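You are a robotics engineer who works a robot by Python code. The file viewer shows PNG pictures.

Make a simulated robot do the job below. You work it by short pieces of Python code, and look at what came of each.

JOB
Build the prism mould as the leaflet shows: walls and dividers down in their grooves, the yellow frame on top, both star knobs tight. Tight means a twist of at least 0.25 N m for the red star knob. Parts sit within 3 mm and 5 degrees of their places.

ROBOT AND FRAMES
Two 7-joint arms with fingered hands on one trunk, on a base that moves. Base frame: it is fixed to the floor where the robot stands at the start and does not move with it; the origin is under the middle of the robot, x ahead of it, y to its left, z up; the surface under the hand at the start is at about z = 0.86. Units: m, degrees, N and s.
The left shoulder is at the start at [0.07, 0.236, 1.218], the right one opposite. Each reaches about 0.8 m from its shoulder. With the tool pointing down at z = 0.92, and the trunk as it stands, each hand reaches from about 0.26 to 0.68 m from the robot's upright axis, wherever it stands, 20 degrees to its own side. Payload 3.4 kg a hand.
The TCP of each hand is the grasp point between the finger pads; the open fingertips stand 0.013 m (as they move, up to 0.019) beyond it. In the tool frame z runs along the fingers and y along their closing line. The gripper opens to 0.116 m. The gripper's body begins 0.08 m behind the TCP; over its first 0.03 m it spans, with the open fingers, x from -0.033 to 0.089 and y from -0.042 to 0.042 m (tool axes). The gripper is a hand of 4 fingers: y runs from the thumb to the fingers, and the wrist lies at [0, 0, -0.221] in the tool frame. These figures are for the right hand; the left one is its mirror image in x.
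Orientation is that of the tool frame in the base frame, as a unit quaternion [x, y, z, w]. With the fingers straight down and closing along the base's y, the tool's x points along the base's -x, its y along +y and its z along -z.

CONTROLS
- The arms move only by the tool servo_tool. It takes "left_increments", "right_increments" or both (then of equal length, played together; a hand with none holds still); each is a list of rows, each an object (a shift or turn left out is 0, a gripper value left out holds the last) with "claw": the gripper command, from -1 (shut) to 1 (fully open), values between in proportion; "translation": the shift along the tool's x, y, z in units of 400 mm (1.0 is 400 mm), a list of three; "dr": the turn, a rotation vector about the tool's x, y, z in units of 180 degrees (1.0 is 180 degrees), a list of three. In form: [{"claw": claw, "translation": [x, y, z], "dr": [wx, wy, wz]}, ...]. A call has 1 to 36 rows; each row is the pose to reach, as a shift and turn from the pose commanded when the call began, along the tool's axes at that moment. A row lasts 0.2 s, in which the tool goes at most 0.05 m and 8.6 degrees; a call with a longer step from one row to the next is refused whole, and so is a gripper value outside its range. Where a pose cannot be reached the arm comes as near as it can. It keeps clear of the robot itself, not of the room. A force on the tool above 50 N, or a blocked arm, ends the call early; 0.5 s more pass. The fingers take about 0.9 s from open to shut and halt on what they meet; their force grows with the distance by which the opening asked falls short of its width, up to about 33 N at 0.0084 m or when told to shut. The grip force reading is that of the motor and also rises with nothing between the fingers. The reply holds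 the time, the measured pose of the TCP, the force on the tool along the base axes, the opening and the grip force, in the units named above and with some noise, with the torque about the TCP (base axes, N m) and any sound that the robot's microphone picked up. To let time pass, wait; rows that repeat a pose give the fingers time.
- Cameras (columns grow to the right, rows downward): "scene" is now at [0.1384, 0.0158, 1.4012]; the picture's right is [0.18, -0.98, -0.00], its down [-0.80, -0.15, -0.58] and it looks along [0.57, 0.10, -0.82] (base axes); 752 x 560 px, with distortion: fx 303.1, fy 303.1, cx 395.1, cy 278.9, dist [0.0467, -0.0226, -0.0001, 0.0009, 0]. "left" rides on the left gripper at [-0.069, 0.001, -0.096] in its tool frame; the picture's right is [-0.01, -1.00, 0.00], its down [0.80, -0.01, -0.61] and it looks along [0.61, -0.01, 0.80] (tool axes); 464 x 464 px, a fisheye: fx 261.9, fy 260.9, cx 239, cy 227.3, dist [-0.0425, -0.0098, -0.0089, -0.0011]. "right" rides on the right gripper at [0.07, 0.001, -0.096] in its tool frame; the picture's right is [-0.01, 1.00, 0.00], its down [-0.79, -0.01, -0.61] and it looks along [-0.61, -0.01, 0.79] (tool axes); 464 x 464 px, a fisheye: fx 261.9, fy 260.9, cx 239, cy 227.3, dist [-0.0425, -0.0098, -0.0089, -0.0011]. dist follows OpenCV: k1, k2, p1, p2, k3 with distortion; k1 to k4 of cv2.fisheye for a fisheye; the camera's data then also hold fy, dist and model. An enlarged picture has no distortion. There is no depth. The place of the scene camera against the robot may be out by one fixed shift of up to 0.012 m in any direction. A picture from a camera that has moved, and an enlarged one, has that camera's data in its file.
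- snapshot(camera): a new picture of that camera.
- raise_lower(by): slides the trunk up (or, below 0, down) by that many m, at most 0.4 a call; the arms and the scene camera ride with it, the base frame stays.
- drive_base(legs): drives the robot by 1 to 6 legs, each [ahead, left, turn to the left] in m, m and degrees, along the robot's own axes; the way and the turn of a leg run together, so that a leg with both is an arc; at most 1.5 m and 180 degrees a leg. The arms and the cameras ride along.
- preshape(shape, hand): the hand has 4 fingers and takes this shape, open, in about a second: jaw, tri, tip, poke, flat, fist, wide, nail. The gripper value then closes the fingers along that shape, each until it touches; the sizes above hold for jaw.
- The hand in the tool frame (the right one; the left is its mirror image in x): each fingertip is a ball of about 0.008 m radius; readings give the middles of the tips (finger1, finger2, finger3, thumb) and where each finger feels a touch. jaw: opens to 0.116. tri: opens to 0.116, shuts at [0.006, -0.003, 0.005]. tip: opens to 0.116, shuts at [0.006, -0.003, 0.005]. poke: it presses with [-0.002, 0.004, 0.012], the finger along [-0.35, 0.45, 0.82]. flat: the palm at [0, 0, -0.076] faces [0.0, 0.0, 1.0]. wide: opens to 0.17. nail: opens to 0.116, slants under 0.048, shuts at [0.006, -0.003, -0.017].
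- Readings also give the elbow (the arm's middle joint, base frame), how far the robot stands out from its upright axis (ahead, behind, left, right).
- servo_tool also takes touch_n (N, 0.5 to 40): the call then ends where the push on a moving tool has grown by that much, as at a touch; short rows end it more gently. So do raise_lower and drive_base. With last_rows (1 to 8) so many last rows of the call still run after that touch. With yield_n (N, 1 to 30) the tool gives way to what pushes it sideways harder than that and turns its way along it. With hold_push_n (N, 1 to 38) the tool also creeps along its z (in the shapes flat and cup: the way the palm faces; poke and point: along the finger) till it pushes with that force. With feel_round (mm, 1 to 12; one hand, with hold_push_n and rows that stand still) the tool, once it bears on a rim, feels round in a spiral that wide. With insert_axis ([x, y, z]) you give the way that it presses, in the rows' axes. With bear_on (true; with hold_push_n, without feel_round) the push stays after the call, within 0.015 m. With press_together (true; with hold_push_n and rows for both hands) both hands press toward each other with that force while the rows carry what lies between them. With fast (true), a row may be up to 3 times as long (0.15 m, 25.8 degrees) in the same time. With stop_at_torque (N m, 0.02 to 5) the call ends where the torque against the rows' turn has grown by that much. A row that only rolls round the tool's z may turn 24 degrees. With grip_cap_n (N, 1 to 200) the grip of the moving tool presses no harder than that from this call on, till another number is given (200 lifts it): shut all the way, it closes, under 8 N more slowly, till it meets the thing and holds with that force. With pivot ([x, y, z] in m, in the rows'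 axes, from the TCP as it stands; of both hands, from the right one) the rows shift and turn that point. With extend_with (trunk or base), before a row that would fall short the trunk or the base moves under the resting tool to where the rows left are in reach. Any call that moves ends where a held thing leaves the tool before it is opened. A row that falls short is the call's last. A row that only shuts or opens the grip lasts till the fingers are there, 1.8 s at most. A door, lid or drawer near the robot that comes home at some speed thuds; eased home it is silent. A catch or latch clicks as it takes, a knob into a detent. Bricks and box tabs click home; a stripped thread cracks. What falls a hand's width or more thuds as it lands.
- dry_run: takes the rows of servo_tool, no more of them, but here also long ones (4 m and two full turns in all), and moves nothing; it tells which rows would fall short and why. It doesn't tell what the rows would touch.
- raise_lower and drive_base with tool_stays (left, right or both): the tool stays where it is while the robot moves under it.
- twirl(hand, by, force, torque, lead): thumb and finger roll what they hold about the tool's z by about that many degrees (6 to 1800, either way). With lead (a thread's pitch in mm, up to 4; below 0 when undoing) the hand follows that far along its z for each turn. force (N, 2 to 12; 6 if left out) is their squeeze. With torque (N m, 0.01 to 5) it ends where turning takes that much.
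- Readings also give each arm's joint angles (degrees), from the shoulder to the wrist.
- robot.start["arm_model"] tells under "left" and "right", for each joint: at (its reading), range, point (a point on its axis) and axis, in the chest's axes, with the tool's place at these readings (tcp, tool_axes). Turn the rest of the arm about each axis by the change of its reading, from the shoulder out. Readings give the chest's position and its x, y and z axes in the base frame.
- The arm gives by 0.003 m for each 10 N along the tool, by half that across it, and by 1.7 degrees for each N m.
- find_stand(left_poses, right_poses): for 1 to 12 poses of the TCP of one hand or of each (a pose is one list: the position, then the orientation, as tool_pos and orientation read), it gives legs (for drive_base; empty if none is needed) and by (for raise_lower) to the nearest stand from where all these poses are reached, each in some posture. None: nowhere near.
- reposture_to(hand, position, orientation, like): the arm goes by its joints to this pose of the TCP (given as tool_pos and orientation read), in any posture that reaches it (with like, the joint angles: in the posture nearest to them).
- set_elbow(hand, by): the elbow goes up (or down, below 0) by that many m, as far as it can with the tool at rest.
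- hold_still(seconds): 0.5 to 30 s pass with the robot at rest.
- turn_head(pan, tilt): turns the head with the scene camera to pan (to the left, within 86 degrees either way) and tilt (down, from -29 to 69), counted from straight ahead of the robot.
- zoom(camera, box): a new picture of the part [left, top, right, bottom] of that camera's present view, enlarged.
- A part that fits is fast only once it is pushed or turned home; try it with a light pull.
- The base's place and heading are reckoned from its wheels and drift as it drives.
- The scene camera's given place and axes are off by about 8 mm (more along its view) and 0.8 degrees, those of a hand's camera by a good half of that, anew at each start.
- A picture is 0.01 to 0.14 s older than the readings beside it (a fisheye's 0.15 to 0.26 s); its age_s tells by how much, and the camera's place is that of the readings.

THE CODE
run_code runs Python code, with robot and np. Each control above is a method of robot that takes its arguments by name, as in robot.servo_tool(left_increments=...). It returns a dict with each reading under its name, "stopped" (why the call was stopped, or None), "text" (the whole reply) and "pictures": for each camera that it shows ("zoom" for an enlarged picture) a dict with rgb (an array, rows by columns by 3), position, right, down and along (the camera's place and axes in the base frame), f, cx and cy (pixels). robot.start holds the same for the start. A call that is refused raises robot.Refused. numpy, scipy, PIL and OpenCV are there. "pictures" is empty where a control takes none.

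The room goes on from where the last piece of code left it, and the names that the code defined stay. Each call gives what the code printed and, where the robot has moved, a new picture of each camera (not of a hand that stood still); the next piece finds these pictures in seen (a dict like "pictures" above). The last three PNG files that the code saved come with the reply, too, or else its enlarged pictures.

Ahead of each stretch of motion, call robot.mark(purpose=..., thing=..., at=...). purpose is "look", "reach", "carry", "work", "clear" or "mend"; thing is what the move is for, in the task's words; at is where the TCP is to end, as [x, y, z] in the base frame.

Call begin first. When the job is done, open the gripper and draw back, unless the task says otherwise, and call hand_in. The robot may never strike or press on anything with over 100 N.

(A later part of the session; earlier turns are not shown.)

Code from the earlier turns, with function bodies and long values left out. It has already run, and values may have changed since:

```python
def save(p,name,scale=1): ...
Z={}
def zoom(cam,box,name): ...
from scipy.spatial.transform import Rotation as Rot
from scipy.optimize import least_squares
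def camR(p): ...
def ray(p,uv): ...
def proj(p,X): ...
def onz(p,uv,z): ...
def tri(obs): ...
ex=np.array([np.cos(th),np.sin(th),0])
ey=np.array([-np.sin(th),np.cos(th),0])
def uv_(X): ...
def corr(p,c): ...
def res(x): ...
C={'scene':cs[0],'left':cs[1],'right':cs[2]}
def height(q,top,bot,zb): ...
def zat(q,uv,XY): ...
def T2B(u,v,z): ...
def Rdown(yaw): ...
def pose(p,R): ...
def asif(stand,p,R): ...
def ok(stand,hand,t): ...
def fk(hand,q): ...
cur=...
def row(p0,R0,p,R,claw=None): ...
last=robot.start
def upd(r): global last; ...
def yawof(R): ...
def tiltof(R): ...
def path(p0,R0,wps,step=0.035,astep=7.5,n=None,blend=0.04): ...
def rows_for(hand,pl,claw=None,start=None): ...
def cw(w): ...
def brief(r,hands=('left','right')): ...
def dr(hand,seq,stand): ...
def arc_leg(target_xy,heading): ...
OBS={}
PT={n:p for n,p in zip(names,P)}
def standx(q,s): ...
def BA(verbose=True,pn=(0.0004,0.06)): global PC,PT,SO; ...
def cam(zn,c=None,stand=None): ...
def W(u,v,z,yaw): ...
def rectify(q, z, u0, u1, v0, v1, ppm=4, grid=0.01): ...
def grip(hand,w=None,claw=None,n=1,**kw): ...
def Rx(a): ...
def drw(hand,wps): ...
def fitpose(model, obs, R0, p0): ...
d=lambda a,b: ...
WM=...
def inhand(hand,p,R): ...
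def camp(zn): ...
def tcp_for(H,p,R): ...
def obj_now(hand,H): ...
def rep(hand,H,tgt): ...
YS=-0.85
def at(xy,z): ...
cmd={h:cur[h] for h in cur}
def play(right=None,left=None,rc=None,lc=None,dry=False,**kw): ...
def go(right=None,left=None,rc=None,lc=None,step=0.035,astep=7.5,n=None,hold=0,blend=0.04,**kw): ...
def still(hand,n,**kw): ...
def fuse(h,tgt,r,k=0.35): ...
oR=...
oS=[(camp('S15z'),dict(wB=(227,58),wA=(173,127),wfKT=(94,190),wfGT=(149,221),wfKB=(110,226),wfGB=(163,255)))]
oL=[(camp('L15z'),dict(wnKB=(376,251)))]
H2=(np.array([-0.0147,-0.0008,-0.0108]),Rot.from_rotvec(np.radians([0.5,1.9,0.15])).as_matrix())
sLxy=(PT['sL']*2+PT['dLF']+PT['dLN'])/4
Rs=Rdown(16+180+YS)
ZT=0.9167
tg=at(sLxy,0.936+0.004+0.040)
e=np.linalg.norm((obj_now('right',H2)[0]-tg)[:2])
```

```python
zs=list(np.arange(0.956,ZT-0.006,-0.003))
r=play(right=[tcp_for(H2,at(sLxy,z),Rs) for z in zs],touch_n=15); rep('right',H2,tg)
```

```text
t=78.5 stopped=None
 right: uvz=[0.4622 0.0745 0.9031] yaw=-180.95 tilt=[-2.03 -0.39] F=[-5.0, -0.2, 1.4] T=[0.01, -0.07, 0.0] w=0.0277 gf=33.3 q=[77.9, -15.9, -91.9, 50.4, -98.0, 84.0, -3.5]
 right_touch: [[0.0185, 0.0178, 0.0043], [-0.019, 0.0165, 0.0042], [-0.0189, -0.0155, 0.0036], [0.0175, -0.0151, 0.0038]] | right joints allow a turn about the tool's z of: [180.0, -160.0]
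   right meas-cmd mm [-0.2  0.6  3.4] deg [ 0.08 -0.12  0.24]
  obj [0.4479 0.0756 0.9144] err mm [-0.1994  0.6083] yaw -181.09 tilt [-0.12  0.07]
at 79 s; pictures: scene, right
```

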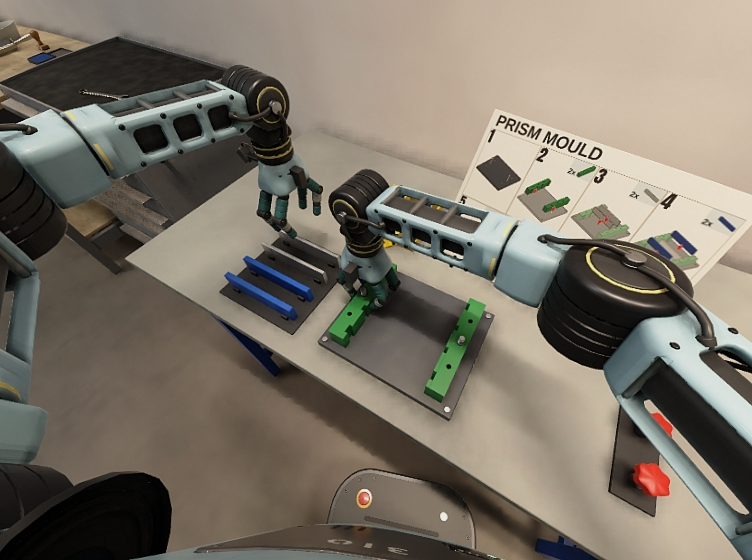

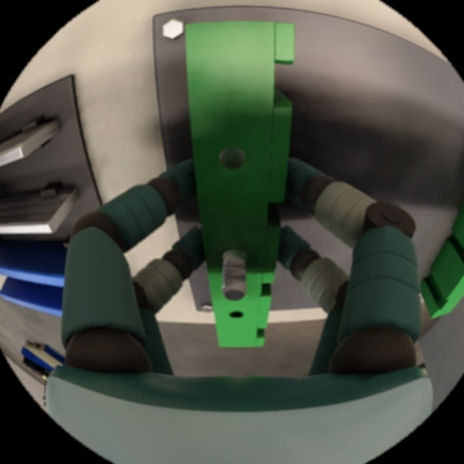

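```python
robot.mark(purpose='work',thing='press the second green wall home',at=list(map(float,cur['right'][0])))
z0=cur['right'][0][2]
r=still('right',6,hold_push_n=9); rep('right',H2,tg)
if abs(cur['right'][0][2]-z0)<0.002:
    robot.mark(purpose='clear',thing='second green wall',at=list(map(float,T2B(0.48,-0.37,1.02))))
    r=grip('right',w=0.058); cmd['right']=cur['right']
    p0,R0=cmd['right']
    wr=[(p0+[0,0,0.09],R0),W(0.49,-0.15,1.02,135),W(0.49,-0.37,1.02,90)]
    if go(right=wr,blend=0.025,step=0.033,dry=True): r=go(right=wr,blend=0.025,step=0.033)
```

```text
t=79.9 stopped=None
 right: uvz=[0.4622 0.0745 0.9031] yaw=-180.95 tilt=[-2.03 -0.39] F=[-2.6, -1.4, 2.4] T=[0.05, -0.06, 0.03] w=0.0277 gf=33.2 q=[77.9, -16.0, -91.9, 50.3, -98.0, 84.0, -3.5]
 right_touch: [[0.0189, 0.017, 0.0041], [-0.0189, 0.0162, 0.0042], [-0.0193, -0.016, 0.004], [0.0182, -0.0145, 0.0036]] | right joints allow a turn about the tool's z of: [180.0, -160.0]
  obj [0.4479 0.0756 0.9144] err mm [-0.1994  0.6083] yaw -181.09 tilt [-0.12  0.07]
t=81.9 stopped=None
 right: uvz=[0.4619 0.0745 0.9036] yaw=-180.84 tilt=[-2.04 -0.51] F=[-0.3, 1.6, -0.3] T=[-0.03, -0.02, 0.05] w=0.0577 gf=0.0 q=[78.0, -16.0, -91.9, 50.4, -97.9, 84.3, -3.3]
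 right joints allow a turn about the tool's z of: [180.0, -160.0]
 tips [[0.0192, 0.0373, 0.0036], [-0.0195, 0.0366, 0.0044], [-0.0189, -0.0365, 0.0051], [0.0173, -0.0369, 0.0034]]
every row is in reach
t=86.8 stopped=None
 right: uvz=[ 0.4919 -0.3726  1.018 ] yaw=90.26 tilt=[0.04 0.32] F=[0.3, -0.1, -0.1] T=[0.01, 0.0, 0.01] w=0.0578 gf=0.1 q=[81.2, 85.7, -76.6, 134.7, -87.3, 93.4, 67.6]
 right joints allow a turn about the tool's z of: [100.0, -240.0]
   right meas-cmd mm [ 1.9 -2.6 -2. ] deg [ 0.05 -0.32 -0.26]
at 87 s; pictures: scene, right
```

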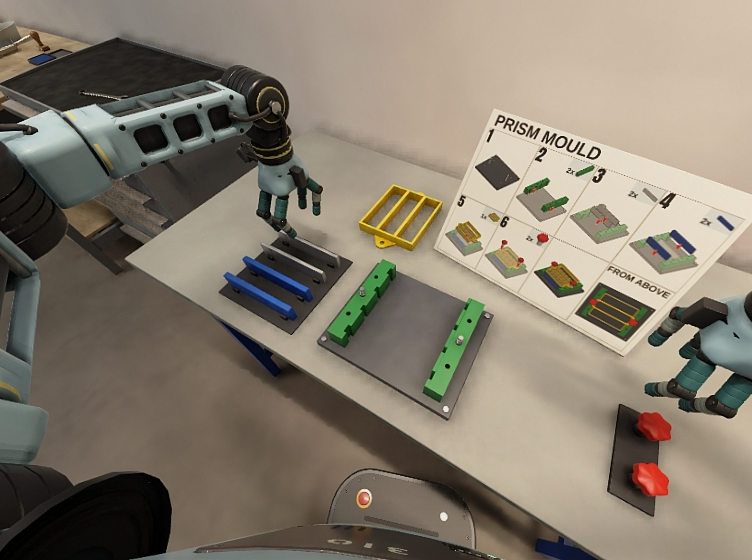

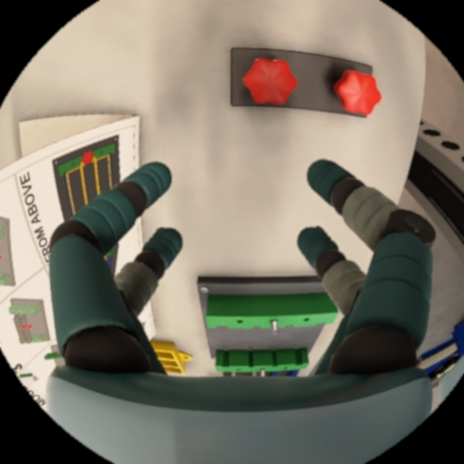

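```python
Z['R16']=seen['right']; Z['L16']=robot.snapshot(camera='left')['pictures']['left']
zoom('scene',[305,255,505,425],'S16z')
zoom('left',[140,255,300,390],'L16z')
zoom('left',[160,20,320,260],'L16r')
```

```text
at 87 s; pictures: S16z.png, L16z.png, L16r.png
```

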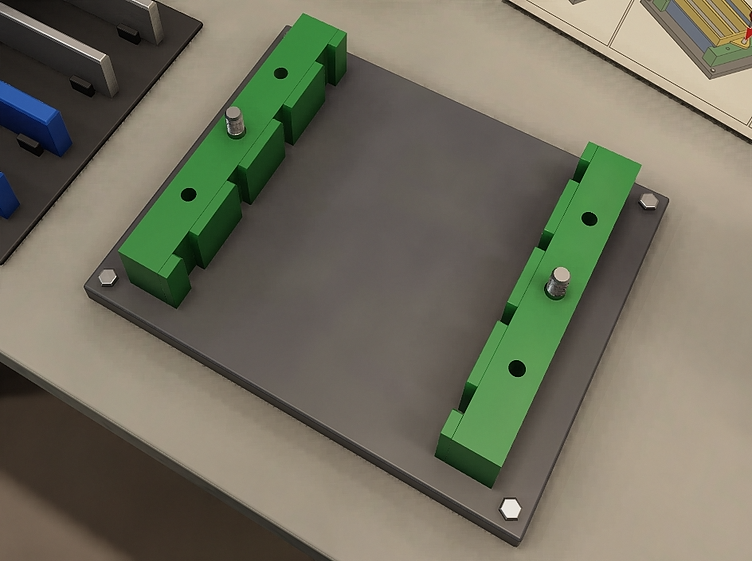

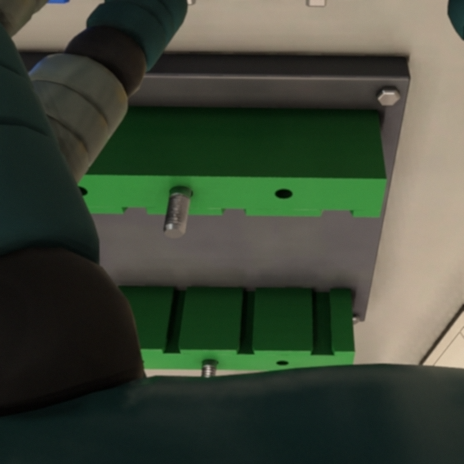

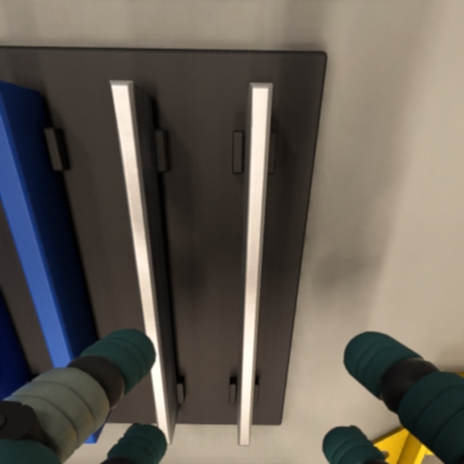

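```python
zoom('scene',[315,255,415,352],'S16l')
zoom('right',[190,265,345,380],'R16z')
zoom('right',[225,35,390,130],'R16k')
```

```text
at 87 s; pictures: S16l.png, R16z.png, R16k.png
```

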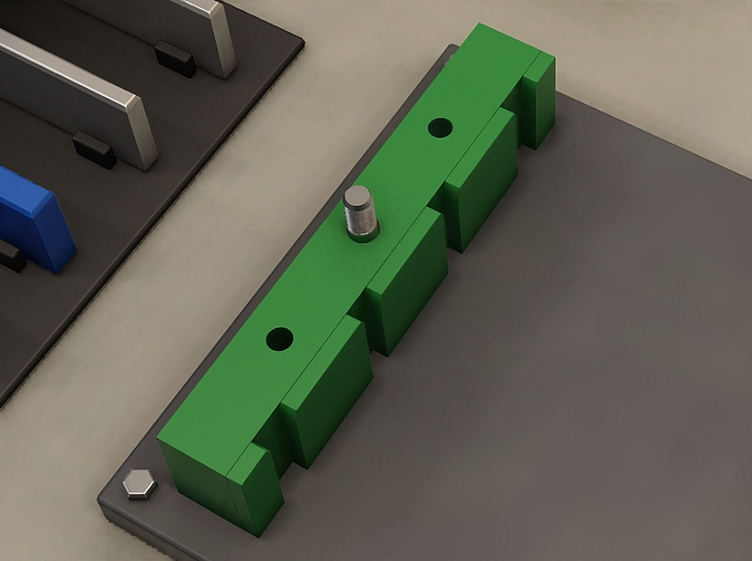

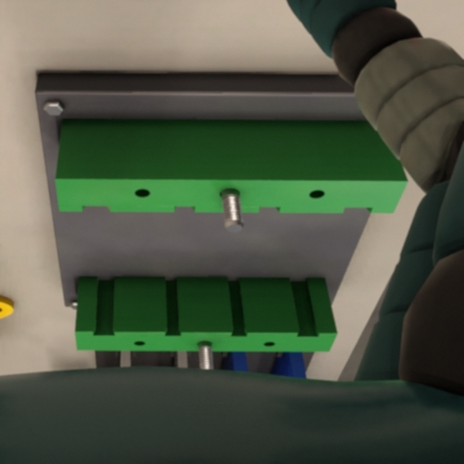

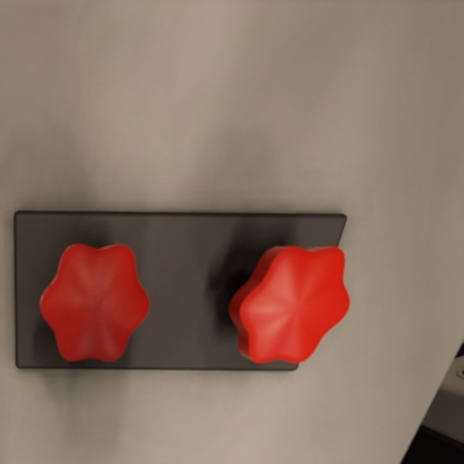

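```python
OBS['S16z']=('scene',1,dict(lF=(281,73),lN=(188,194),rF=(589,218),rN=(517,368),lfK=(303,13),lfG=(347,33),lnG=(170,280),rfK=(641,165),rfG=(590,142),rnK=(501,466),rnG=(440,433),sL=(233,112),sR=(561,274),bNL=(107,277),bFR=(649,201),bNR=(511,508)))
OBS['L16z']=('left',1,dict(lF=(284,193),rF=(282,363),lfK=(386,179),lfG=(381,217),rfG=(354,351),sL=(175,232),bFL=(388,96)))
OBS['R16z']=('right',1,dict(lF=(139,343),lN=(269,344),rF=(142,193),rN=(316,194),lfG=(76,332),lnG=(336,334),rfK=(56,179),rfG=(60,211),rnK=(406,181),rnG=(393,213),sR=(233,227),bFR=(53,108)))
OBS['R16k']=('right',1,dict(k1=(96,305),k2=(295,308)))
OBS['rack']=('scene',0,dict(g1L=(194,72),g1R=(596,37.5),g2L=(158,174.5)))
OBS['L16r']=('left',1,dict(g1L=(261.5,84),g1R=(244,444),g2L=(121.5,81)))
import time; t0=time.time(); BA(verbose=False); print(time.time()-t0,{k:(np.degrees(v[:3]).round(2),(v[3:]*1000).round(1)) for k,v in C.items()})
for n in 'sL sR lF lN rF rN lfK lfG lnG rfK rfG rnK rnG k1 k2 g1L g1R g2L'.split(): print(n,uv_(PT[n]))
q=camp('L16z'); zt_=np.mean([PT[n][2] for n in 'lF lN rF rN'.split()]); print(zt_)
print('left wall grooves',[uv_(onz(q,uv,zt_)) for uv in [(124,214),(148,214),(222,215),(246,215),(322,216),(353,216)]])
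q=camp('R16z'); print('right wall grooves',[uv_(onz(q,uv,zt_)) for uv in [(82,211),(108,211),(174,212),(195,212),(259,212),(279,212),(344,213),(371,213)]])
q=camp('L16r'); print([uv_(onz(q,uv,PT['g1L'][2])) for uv in [(251,84),(272,83),(239,444),(249,444),(110,81),(133,81)]])
```

```text
14.370141983032227 {'scene': (array([0.61, 0.24, 0.18]), array([-10.8,  -7.4,   4.5])), 'left': (array([ 0.66,  0.02, -0.18]), array([-4.9,  0.2,  1.8])), 'right': (array([ 0.09, -0.07,  0.04]), array([0. , 2.2, 3.1]))}
sL [0.4479 0.0753 0.9355]
sR [ 0.4449 -0.122   0.9351]
lF [0.496  0.0741 0.9156]
lN [0.4003 0.0765 0.9155]
rF [ 0.4928 -0.1225  0.9157]
rN [ 0.3974 -0.1209  0.9154]
lfK [0.5426 0.086  0.9159]
lfG [0.5423 0.0543 0.9158]
lnG [0.3537 0.0561 0.9161]
rfK [ 0.5388 -0.1361  0.9156]
rfG [ 0.5393 -0.1051  0.9154]
rnK [ 0.3508 -0.1328  0.915 ]
rnG [ 0.3506 -0.1013  0.9152]
k1 [ 0.4678 -0.4221  0.9078]
k2 [ 0.3918 -0.4205  0.9079]
g1L [0.5128 0.3501 0.9031]
g1R [0.5106 0.1805 0.9031]
g2L [0.4629 0.351  0.903 ]
0.9155690852772789
left wall grooves [array([0.4177, 0.0555, 0.9156]), array([0.4294, 0.0556, 0.9156]), array([0.4655, 0.055 , 0.9156]), array([0.4772, 0.0551, 0.9156]), array([0.5143, 0.0545, 0.9156]), array([0.5294, 0.0547, 0.9156])]
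right wall grooves [array([ 0.5267, -0.1046,  0.9156]), array([ 0.5121, -0.1046,  0.9156]), array([ 0.4748, -0.1034,  0.9156]), array([ 0.4629, -0.1033,  0.9156]), array([ 0.4268, -0.1031,  0.9156]), array([ 0.4155, -0.1031,  0.9156]), array([ 0.3786, -0.1019,  0.9156]), array([ 0.3633, -0.1018,  0.9156])]
[array([0.509 , 0.3502, 0.9031]), array([0.5165, 0.3504, 0.9031]), array([0.5072, 0.1808, 0.9031]), array([0.5135, 0.1808, 0.9031]), array([0.4587, 0.351 , 0.9031]), array([0.4669, 0.351 , 0.9031])]
at 87 s; pictures: none, as the robot has not moved
```

```python
GY=89.1; Rq=Rdown(16+GY)
mid=(PT['sL']+PT['sR'])/2; au=-Rdown(16+GY-90)[:,0]
GV={k:at(mid+au*o,0.9156) for k,o in dict(inF=0.0238,inN=-0.0238,outF=0.074,outN=-0.074).items()}; print({k:uv_(v) for k,v in GV.items()})
cmd['left']=(cmd['left'][0],cmd['left'][1]); print(uv_(cur['left'][0]),uv_(cmd['left'][0]))
pg=T2B(0.5117,0.2653,0.9031-0.010); Rg=Rdown(16+89.26)
robot.mark(purpose='reach',thing='first grey divider',at=list(map(float,pg)))
r=go(left=[(pg+[0,0,0.05],Rg),(pg,Rg)],lc=cw(0.022),step=0.02,blend=0.015,touch_n=5)
Z['L17']=robot.snapshot(camera='left')['pictures']['left']; print(r['left_fingertips'])
```

```text
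{'inF': array([ 0.4702, -0.0237,  0.9156]), 'inN': array([ 0.4226, -0.023 ,  0.9156]), 'outF': array([ 0.5204, -0.0245,  0.9156]), 'outN': array([ 0.3724, -0.0222,  0.9156])}
[0.5075 0.262  0.9803] [0.507  0.2623 0.9805]
t=91.2 stopped=None
 left: uvz=[0.5117 0.2663 0.8941] yaw=89.11 tilt=[-0.3   0.21] F=[0.6, 0.0, 0.7] T=[0.01, 0.02, -0.01] w=0.0219 gf=0.0 q=[85.5, 43.1, -102.2, 68.7, -87.7, 74.7, 6.0]
 left joints allow a turn about the tool's z of: [170.0, -160.0]
   left meas-cmd mm [0. 1. 1.] deg [-0.3  -0.2   0.15]
[[-0.0186, 0.0196, 0.0056], [0.0187, 0.0194, 0.0044], [0.0186, -0.0193, 0.0036], [-0.0194, -0.0187, 0.0047]]
at 91 s; pictures: scene, left
```

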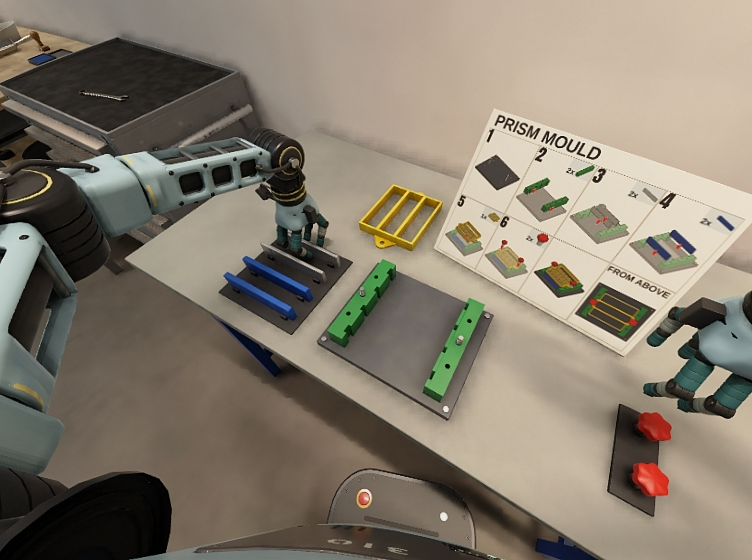

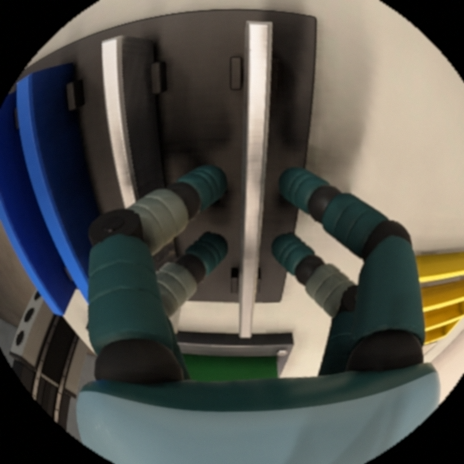

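```python
def pick_and_hover(key,thing):
    r=grip('left',claw=-1)
    if r['stopped'] is not None or len(r.get('left_touch') or [])<4: print('CHECK'); return
    p0,R0=cmd['left']; g=GV[key]
    robot.mark(purpose='carry',thing=thing,at=list(map(float,at(g,0.906))))
    up=uv_(p0); ug=uv_(g)
    r=go(left=[(at(p0,0.985),R0),(at(g,0.985),Rq),(at(g,0.956),Rq)],step=0.03,blend=0.025,hold=1)
    return r
r=pick_and_hover('inF','first grey divider to the far inner grooves')
```

```text
t=92.7 stopped=None
 left: uvz=[0.5121 0.2655 0.8928] yaw=89.11 tilt=[-0.3   0.21] F=[1.0, 0.7, 0.3] T=[0.06, 0.0, -0.02] w=0.0036 gf=32.9 q=[85.4, 43.0, -102.2, 68.6, -87.8, 74.6, 6.0]
 left_touch: [[-0.0185, 0.0047, 0.005], [0.019, 0.0052, 0.0044], [0.0189, -0.0021, 0.0041], [-0.0188, -0.0028, 0.0043]] | left joints allow a turn about the tool's z of: [170.0, -160.0]
 tips [[-0.019, 0.0098, 0.0047], [0.0189, 0.0095, 0.0038], [0.0189, -0.0082, 0.0045], [-0.0188, -0.0079, 0.004]]
t=97.1 stopped=None
 left: uvz=[ 0.4704 -0.0222  0.9575] yaw=89.11 tilt=[0.02 0.16] F=[-0.1, 0.7, -1.8] T=[0.01, -0.01, 0.01] w=0.0036 gf=33.6 q=[92.8, 24.9, -100.5, 100.9, -89.5, 80.3, 56.1]
 left_touch: [[-0.0193, 0.0054, 0.0045], [0.0192, 0.0048, 0.0039], [0.0185, -0.0031, 0.0041], [-0.0192, -0.0021, 0.0041]] | left joints allow a turn about the tool's z of: [220.0, -120.0]
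   left meas-cmd mm [0.2 1.5 1.5] deg [ 0.02 -0.16 -0.01]
at 97 s; pictures: scene, left
```

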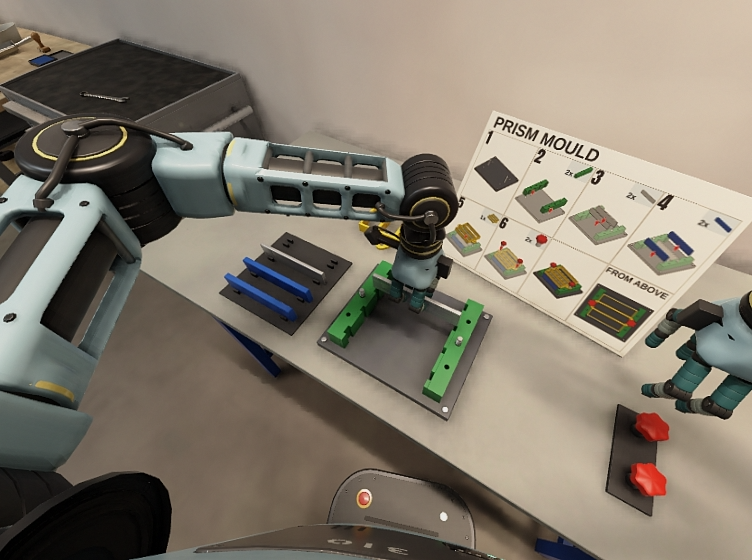

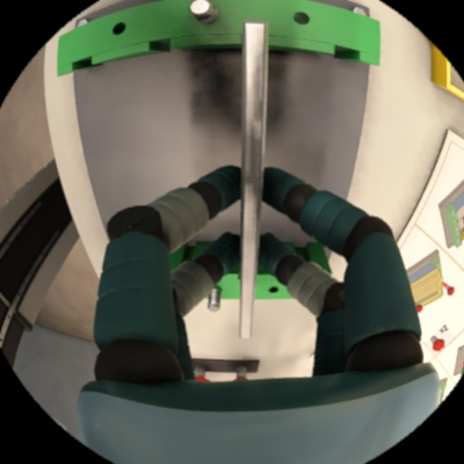

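```python
Z['L18']=seen['left']
zoom('scene',[345,255,495,355],'S18z')
zoom('left',[180,0,330,80],'L18a')
zoom('right',[190,290,345,385],'R18z')
```

```text
at 97 s; pictures: S18z.png, L18a.png, R18z.png
```

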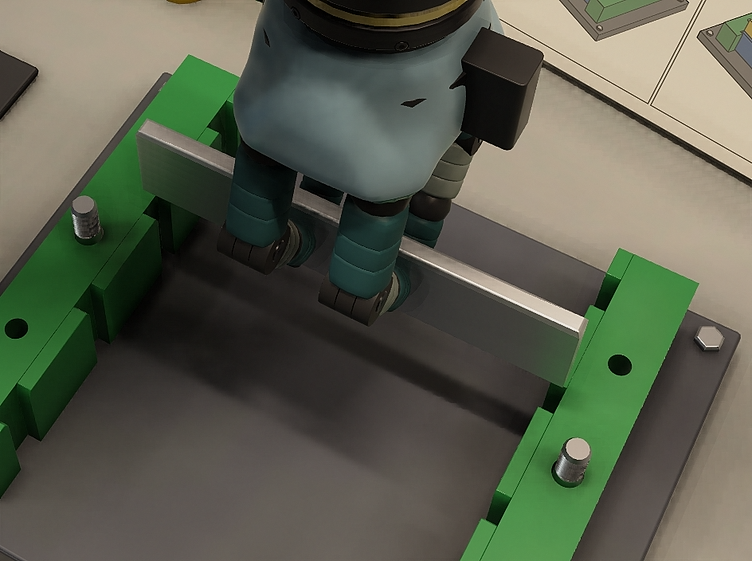

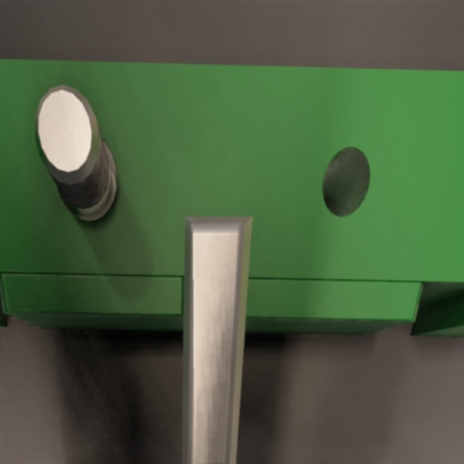

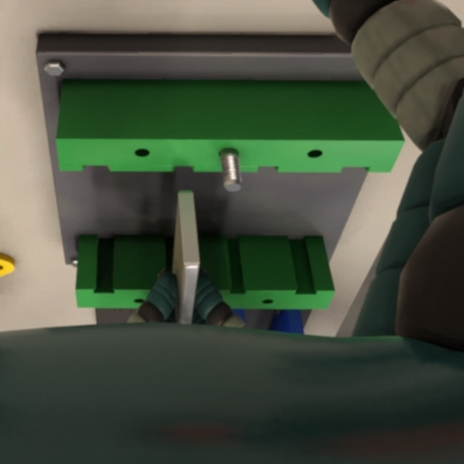

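```python
zoom('left',[195,255,305,350],'L18b')
```

```text
at 97 s; pictures: L18b.png
```

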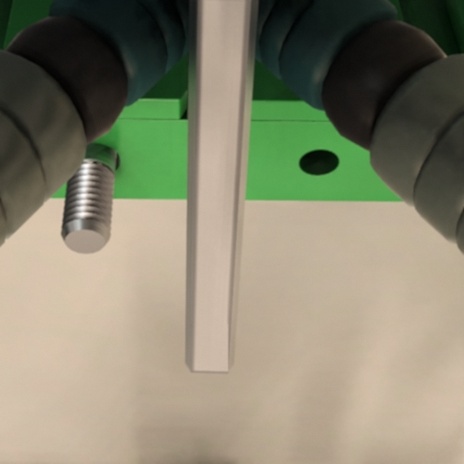

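```python
def loc(items,c,pn=(0.0006,0.12),show=True):
    # items: list of (picname,{pt:uv}) all taken from one camera pose
    def f(x):
        r=list(x[:3]/np.radians(pn[1]))+list(x[3:]/pn[0])
        for zn,o in items:
            if o: r+=list((np.atleast_2d(proj(corr(Z[zn],C[c]+x),[PT[n] for n in o]))-np.array(list(o.values()))).ravel()/1.0)
        return np.array(r)
    s=least_squares(f,np.zeros(6),x_scale=0.001)
    if show: print(' loc',c,np.degrees(s.x[:3]).round(2),(s.x[3:]*1000).round(1),'res',np.abs(s.fun[6:]).max().round(1))
    return [corr(Z[zn],C[c]+s.x) for zn,_ in items]
qS,=loc([('S18z',dict(sL=(84,205),sR=(577,448),rF=(620,365),lN=(16,328),bFR=(709,338),lfK=(189,54),rfK=(699,283),rfG=(619,248)))],'scene')
qa,qb=loc([('L18a',dict(sL=(65,130),lF=(346,181))),('L18b',dict(sR=(85,241),rF=(319,162)))],'left')
qR,=loc([('R18z',dict(bFR=(54,68),rF=(142,152),rN=(315,153),sR=(232,188),lF=(141,300),lN=(267,301)))],'right')
eL,rl=tri([(qa,(215,232)),(qS,(146,126))]); eR,rr=tri([(qb,(210,371)),(qS,(580,325)),(qR,(191,265))])
print(uv_(eL),rl,uv_(eR),rr,np.linalg.norm(eL-eR))
def onplane(q,uv,p,n):
    o,d=ray(q,uv); return o+d*((p-o)@n)/(d@n)
bR=onplane(qR,(186,192),eR-0.001*ey,ey); print('bottom R',uv_(bR), 'S bottom',uv_(onplane(qS,(567,387),eR-0.0035*ex,ex)),uv_(onplane(qS,(144,190),eL-0.0035*ex,ex)))
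print('groove',uv_(GV['inF']),'centre',uv_((eL+eR)/2))
for n_,p in (('L',eL),('R',eR)): print(n_,cur['left'][1].T@(p-cur['left'][0])*1000)
```

```text
loc scene [0.04 0.02 0.02] [ 0.1 -0.2 -0. ] res 1.3
 loc left [-0.13 -0.06 -0.01] [-0.6  0.4  0.4] res 1.2
 loc right [ 0.02 -0.04  0.04] [ 0.1 -0.2  0.1] res 1.8
[0.4692 0.0587 0.9698] [0.2045 0.2045] [ 0.4685 -0.1076  0.9689] [0.5767 0.5084 0.5898] 0.16627189176624163
bottom R [ 0.4689 -0.1086  0.9309] S bottom [ 0.465  -0.1103  0.9339] [0.4657 0.0601 0.9329]
groove [ 0.4702 -0.0237  0.9156] centre [ 0.4688 -0.0245  0.9694]
L [-80.8763   2.4804 -12.1002]
R [ 85.3844   0.6015 -11.6702]
at 97 s; pictures: none, as the robot has not moved
```

```python
def H_from_ends(eL,eR,roll=0.0):
    p,R=cur['left']; a=R.T@(eL-p); b=R.T@(eR-p); x=(b-a)/np.linalg.norm(b-a)
    H=((a+b)/2,Rot.from_rotvec([np.radians(roll),-x[2],x[1]]).as_matrix()); print('H',H[0]*1000,np.degrees([-x[2],x[1]])); return H
def insert(H,key,touch=7,ztop=0.9150):
    z0=obj_now('left',H)[0][2]
    zs=[z0-0.002,z0-0.005]+list(np.arange(z0-0.009,ztop-0.0045,-0.004))+[ztop-0.0045]
    r=play(left=[tcp_for(H,at(GV[key],z),Rq) for z in zs],touch_n=touch); rep('left',H,GV[key]); return r
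H3=H_from_ends(eL,eR,0.3)
r=insert(H3,'inF')
```

```text
H [  2.2541   1.541  -11.8852] [-0.1482 -0.6474]
t=99.2 stopped=stopped in row 8 (left hand): the force on the tool changed by as much as was asked; the commanded pose now lies on the row's line, as far along as the tool got
 left: uvz=[ 0.4728 -0.0206  0.9396] yaw=88.38 tilt=[-0.17  1.01] F=[0.6, -1.8, 1.8] T=[0.3, 0.1, 0.02] w=0.004 gf=33.3 q=[91.2, 23.9, -101.8, 99.4, -91.2, 79.5, 55.2]
 left_touch: [[-0.0189, 0.0044, 0.0039], [0.0193, 0.0048, 0.0043], [0.0177, -0.0031, 0.0038], [-0.019, -0.0036, 0.0038]] | left joints allow a turn about the tool's z of: [220.0, -110.0] | stopped in row 8 (left hand): the force on the tool changed by as much as was asked; the commanded pose now lies on the row's line, as far along as the tool got
  obj [ 0.4713 -0.023   0.9514] err mm [1.0742 0.684 ] yaw 89.03 tilt [0.13 1.15]
at 99 s; pictures: scene, left
```

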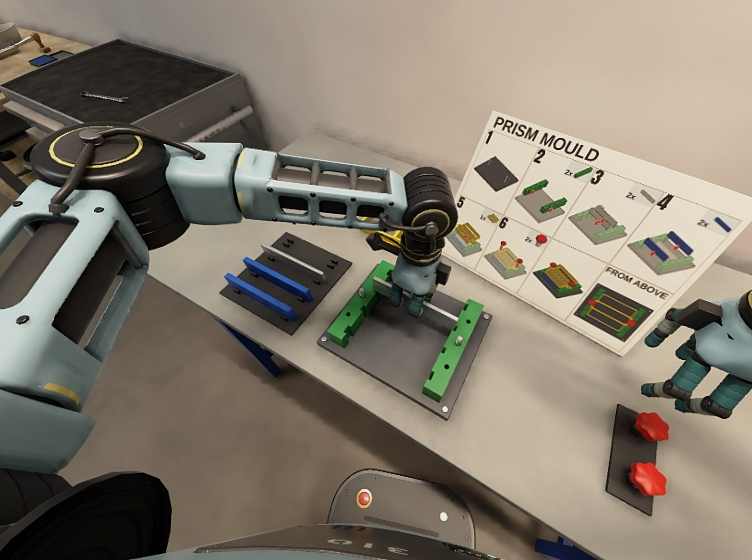

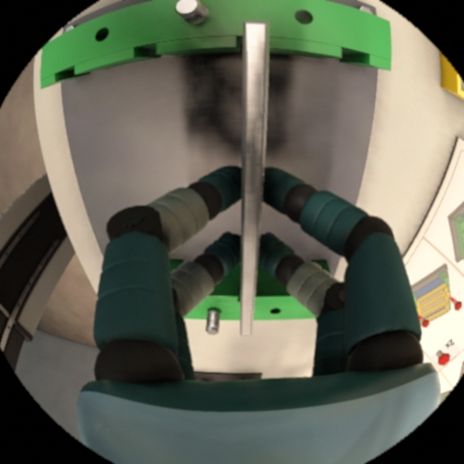

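```python
zoom('scene',[345,255,495,355],'S19z')
zoom('left',[180,0,330,80],'L19a')
zoom('left',[195,255,305,350],'L19b')
```

```text
at 99 s; pictures: S19z.png, L19a.png, L19b.png
```

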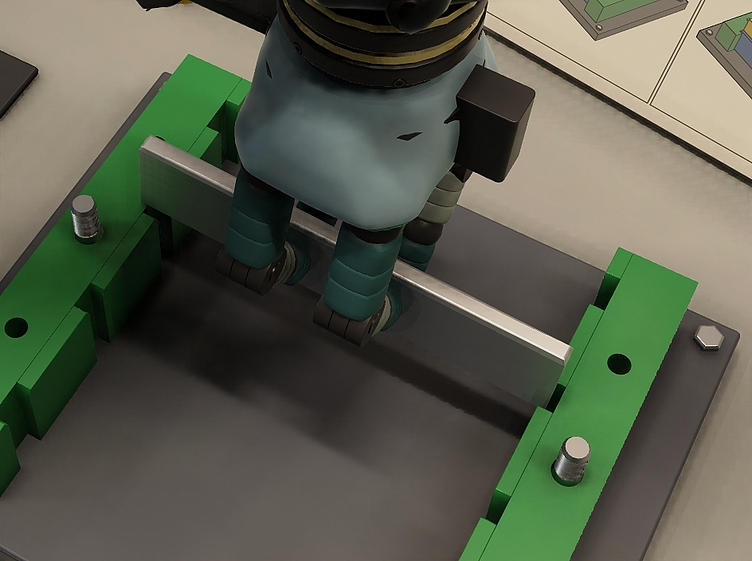

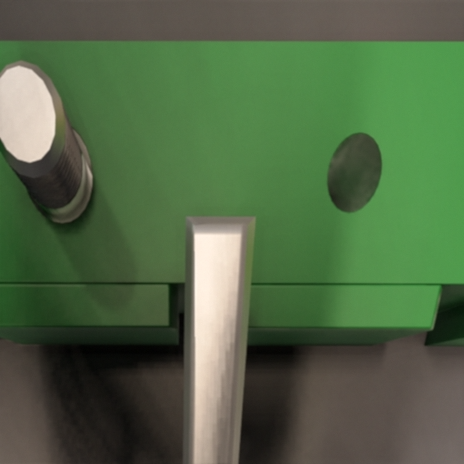

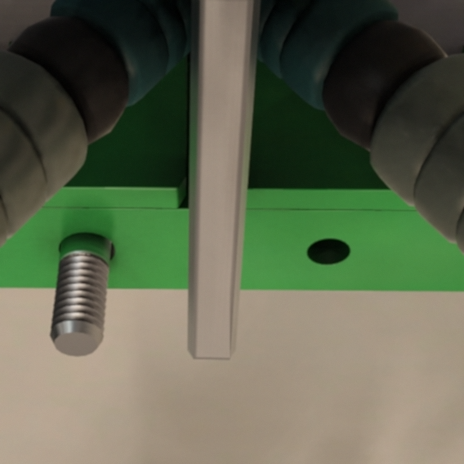

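```python
qS,=loc([('S19z',dict(sL=(83,204),sR=(576,447),rF=(619,364),lN=(16,327),bFR=(708,337),lfK=(188,54),rfK=(698,282),rfG=(618,247)))],'scene')
qa,qb=loc([('L19a',dict(sL=(26,114),lF=(355,172))),('L19b',dict(sR=(76,344),rF=(328,252)))],'left')
eL,rl=tri([(qa,(216,233)),(qS,(151,142))]); eR,rr=tri([(qb,(212,357)),(qS,(566,352))])
print(uv_(eL),rl,uv_(eR),rr,np.linalg.norm(eL-eR))
print('bottom L',uv_(onplane(qS,(141,203),eL-0.0035*ex,ex)),'groove back L',uv_(onz(qa,(175,284),0.9156)),uv_(onz(qS,(145,207),0.9156)),'R',uv_(onz(qb,(186,209),0.9156)),uv_(onz(qS,(551,412),0.9156)))
H3=H_from_ends(eL,eR,0.3)
```

```text
loc scene [0.04 0.03 0.03] [ 0.1 -0.2 -0. ] res 1.4
 loc left [ 0.07 -0.07 -0.1 ] [-1.4 -0.4  0.3] res 1.8
[0.4719 0.0597 0.9559] [0.575 0.575] [ 0.4694 -0.1061  0.9472] [0.0845 0.0845] 0.16602226352334953
bottom L [0.4684 0.0638 0.9173] groove back L [0.4668 0.0615 0.9156] [0.4685 0.0622 0.9156] R [ 0.4649 -0.1091  0.9156] [ 0.4631 -0.1086  0.9156]
H [  2.3958   2.1479 -11.9892] [-1.9716 -0.7323]
at 99 s; pictures: none, as the robot has not moved
```

```python
Hold=(np.array([0.0022541,0.001541,-0.0118852]),Rot.from_rotvec(np.radians([0.3,-0.148,-0.647])).as_matrix())
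pl_=tcp_for(Hold,at(GV['inF'],0.95),Rq); cmd['left']=(at(pl_[0],cur['left'][0][2]),pl_[1]); print(uv_(cmd['left'][0]),uv_(cur['left'][0]))
Hm=(np.array([0.0023,0.0018,-0.0119]),Rot.from_rotvec(np.radians([0.3,-1.3,-0.7])).as_matrix())
g=GV['inF']-0.0011*ey
zs=[0.9535,0.954,0.953]+list(np.arange(0.950,0.9105,-0.004))+[0.9105]
r=play(left=[tcp_for(Hm,at(g,z),Rq) for z in zs],touch_n=7); rep('left',Hm,GV['inF'])
```

```text
[ 0.4717 -0.0215  0.9396] [ 0.4728 -0.0206  0.9396]
t=102.7 stopped=stopped in row 14 (left hand): the force on the tool changed by as much as was asked; the commanded pose now lies on the row's line, as far along as the tool got
 left: uvz=[ 0.4718 -0.0223  0.9036] yaw=88.38 tilt=[-0.33 -1.1 ] F=[-2.5, -2.4, -0.4] T=[0.14, 0.11, 0.06] w=0.0038 gf=32.9 q=[87.0, 24.0, -103.5, 97.6, -94.0, 75.1, 54.0]
 left_touch: [[-0.0186, 0.0052, 0.0044], [0.0191, 0.0039, 0.0039], [0.019, -0.0036, 0.0042], [-0.019, -0.0025, 0.0042]] | left joints allow a turn about the tool's z of: [220.0, -120.0] | stopped in row 14 (left hand): the force on the tool changed by as much as was asked; the commanded pose now lies on the row's line, as far along as the tool got
  obj [ 0.47   -0.0243  0.9156] err mm [-0.1563 -0.6056] yaw 89.08 tilt [-0.01  0.2 ]
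at 103 s; pictures: scene, left
```

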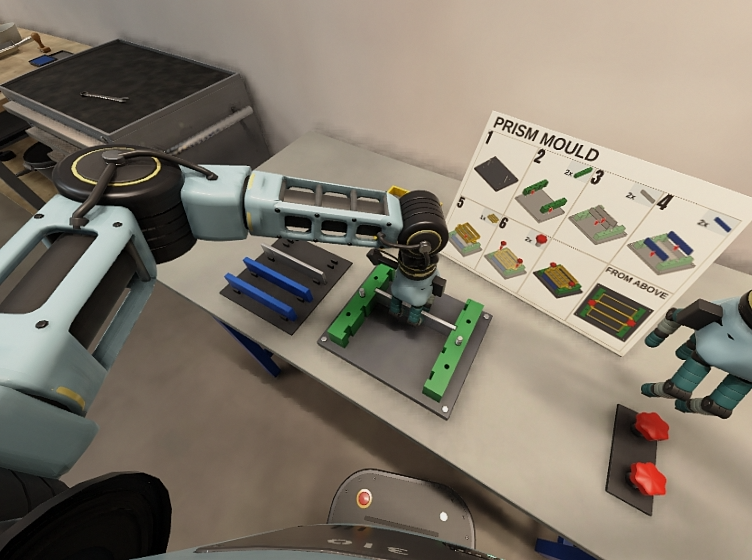

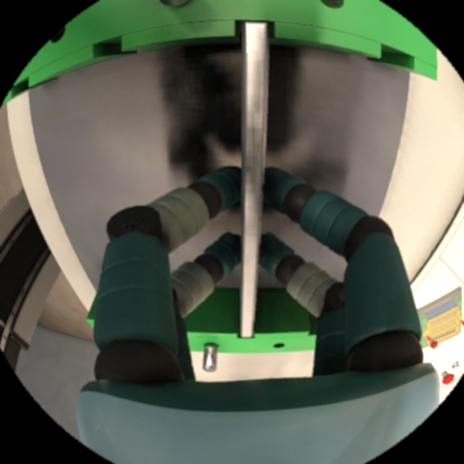

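```python
def release_and_next(pn,thing,w=0.022):
    robot.mark(purpose='clear',thing='the placed plate',at=list(map(float,at(cur['left'][0],0.965))))
    r=grip('left',w=w); cmd['left']=cur['left']; p0,R0=cmd['left']
    robot.mark(purpose='reach',thing=thing,at=list(map(float,at(pn,0.893))))
    return go(left=[(at(p0,0.97),R0),(at(pn,0.97),Rg),(at(pn,0.932),Rg)],step=0.03,blend=0.025,hold=1)
r=release_and_next(T2B(0.4618,0.2662,0),'second grey divider')
zoom('scene',[205,215,365,345],'S20r')
```

```text
t=103.7 stopped=None
 left: uvz=[ 0.4728 -0.023   0.9031] yaw=88.38 tilt=[-0.13 -1.37] F=[-0.8, -0.5, 0.8] T=[-0.01, 0.0, -0.04] w=0.0246 gf=0.1 q=[86.9, 24.2, -103.4, 97.7, -94.1, 74.8, 53.8]
 left joints allow a turn about the tool's z of: [220.0, -120.0]
 tips [[-0.0189, 0.0199, 0.0037], [0.0187, 0.0199, 0.0048], [0.0195, -0.0189, 0.0039], [-0.0182, -0.0192, 0.004]]
t=108.2 stopped=None
 left: uvz=[0.4604 0.2675 0.9326] yaw=89.37 tilt=[-0.07  0.09] F=[-0.6, 0.1, 0.7] T=[0.0, 0.0, -0.02] w=0.0247 gf=0.1 q=[89.1, 56.2, -100.9, 87.2, -90.1, 78.4, 11.6]
 left joints allow a turn about the tool's z of: [180.0, -160.0]
   left meas-cmd mm [-1.4  1.3  0.6] deg [-0.07 -0.09 -0.11]
at 108 s; pictures: scene, left, S20r.png
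```

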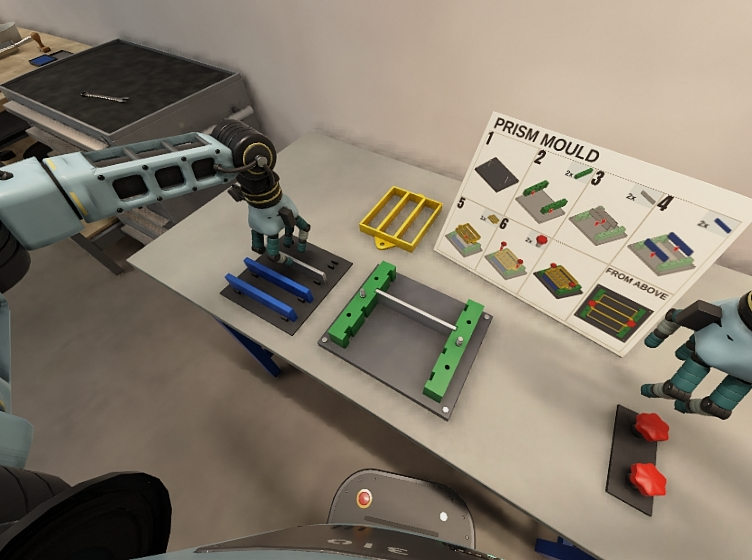

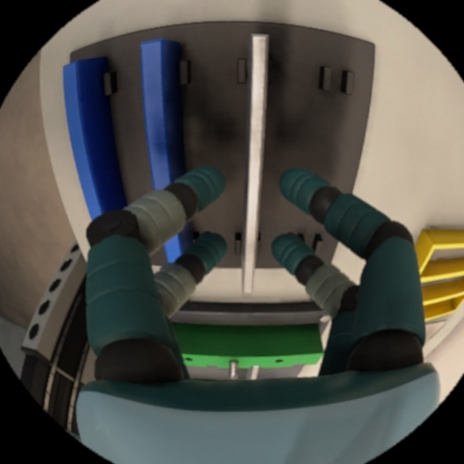

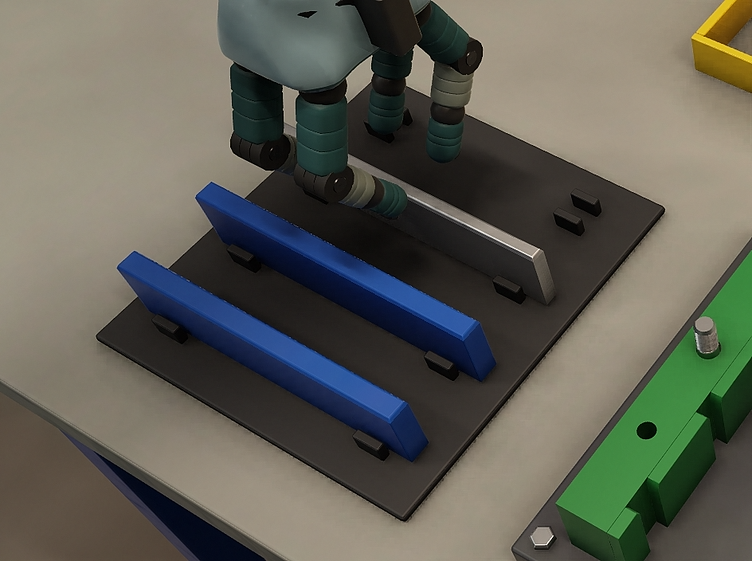

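```python
Z['L20']=seen['left']; q=cam(Z['L20'],'left')
a,b=onz(q,(260,35),0.9031),onz(q,(248,293),0.9031); print(uv_(a),uv_(b),uv_((a+b)/2))
qs=cam(Z['S20r'],'scene')
print('blue',[uv_(onz(qs,uv,0.9025)) for uv in [(204,189),(473,328),(126,259),(397,411)]],'grey R',uv_(onz(qs,(537,254),0.9031)))
print('blue L cam',[uv_(onz(q,uv,0.9025)) for uv in [(152,42),(70,65)]])
pg=at((a+b)/2,0.8931)
if np.linalg.norm((pg-T2B(0.4618,0.2662,0))[:2])<0.0025:
    r=go(left=[(pg,Rg)],step=0.012,touch_n=5)
    if r['stopped'] is None: r=pick_and_hover('inN','second grey divider to the near inner grooves')
```

```text
[0.4633 0.3507 0.9031] [0.4608 0.1818 0.9031] [0.462  0.2663 0.9031]
blue [array([0.4122, 0.3518, 0.9025]), array([0.4109, 0.182 , 0.9025]), array([0.362 , 0.3526, 0.9025]), array([0.3596, 0.1837, 0.9025])] grey R [0.4594 0.1815 0.9031]
blue L cam [array([0.4132, 0.351 , 0.9025]), array([0.3631, 0.3514, 0.9025])]
t=110.3 stopped=None
 left: uvz=[0.4634 0.2683 0.8948] yaw=89.37 tilt=[-0.07  0.09] F=[-0.8, -0.5, -1.0] T=[0.02, 0.02, -0.01] w=0.0247 gf=0.0 q=[84.9, 54.0, -101.8, 83.9, -91.5, 73.9, 11.0]
 left joints allow a turn about the tool's z of: [180.0, -160.0]
   left meas-cmd mm [1.4 2.  1.7] deg [-0.07 -0.09 -0.11]
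t=112.1 stopped=None
 left: uvz=[0.4623 0.2661 0.8947] yaw=89.37 tilt=[-0.23  0.12] F=[-1.2, 0.7, -0.3] T=[0.04, 0.02, -0.02] w=0.0074 gf=33.0 q=[84.8, 54.0, -101.8, 83.9, -91.5, 73.8, 11.0]
 left_touch: [[-0.0187, 0.003, 0.0044], [0.0189, 0.004, 0.0035], [0.0189, -0.0033, 0.0029], [-0.0188, -0.0039, 0.0033]] | left joints allow a turn about the tool's z of: [180.0, -160.0]
 tips [[-0.0193, 0.0085, 0.0042], [0.019, 0.0093, 0.0047], [0.0188, -0.0086, 0.0031], [-0.0198, -0.0075, 0.0034]]
t=116.5 stopped=None
 left: uvz=[ 0.4223 -0.0251  0.9568] yaw=89.37 tilt=[-0.07  0.09] F=[0.4, 0.0, -0.9] T=[-0.02, 0.0, -0.01] w=0.0074 gf=32.7 q=[92.7, 30.3, -100.7, 113.3, -91.6, 80.6, 63.5]
 left_touch: [[-0.0185, 0.0029, 0.004], [0.0194, 0.0042, 0.0034], [0.0182, -0.0043, 0.0028], [-0.02, -0.0046, 0.0032]] | left joints allow a turn about the tool's z of: [230.0, -110.0]
   left meas-cmd mm [-0.2 -2.1  0.8] deg [-0.07 -0.09 -0.27]
at 117 s; pictures: scene, left
```

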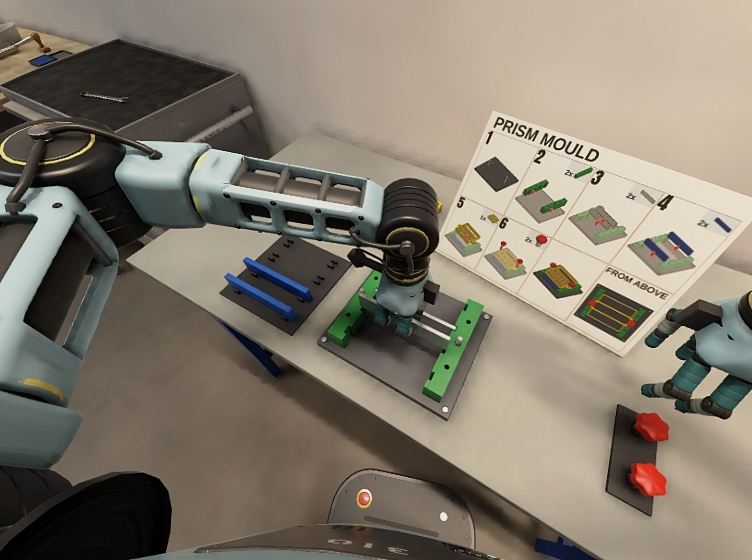

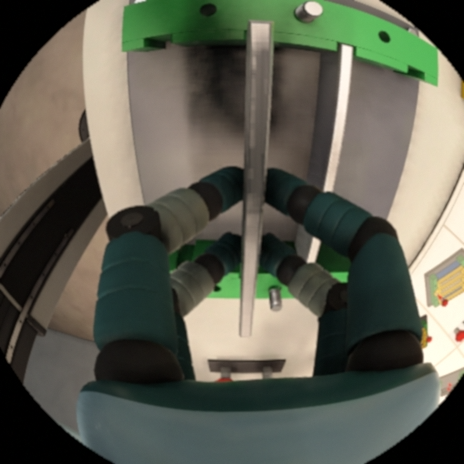

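```python
print(last['chest position'],last['chest axes'])
def settle(t=0.8,hand='left'):
    r=upd(robot.hold_still(seconds=t)); print('settled',uv_(cur[hand][0]),'cmd',uv_(cmd[hand][0]),r['chest position'],r['chest axes'][2],r[hand+'_force']); return r
settle(1.0)
zoom('scene',[335,275,485,375],'S21z')
zoom('left',[190,0,340,80],'L21a')
zoom('left',[195,255,305,350],'L21b')
```

```text
[0.1293, -0.1744, 1.2242] [[0.821, 0.5709, -0.0024], [-0.5709, 0.821, 0.0009], [0.0025, 0.0006, 1.0]]
settled [ 0.4225 -0.025   0.9568] cmd [ 0.4224 -0.0241  0.9563] [0.1293, -0.1744, 1.2242] [0.0025, 0.0006, 1.0] [-1.0, 0.3, -1.1]
at 118 s; pictures: scene, S21z.png, L21a.png, L21b.png
```

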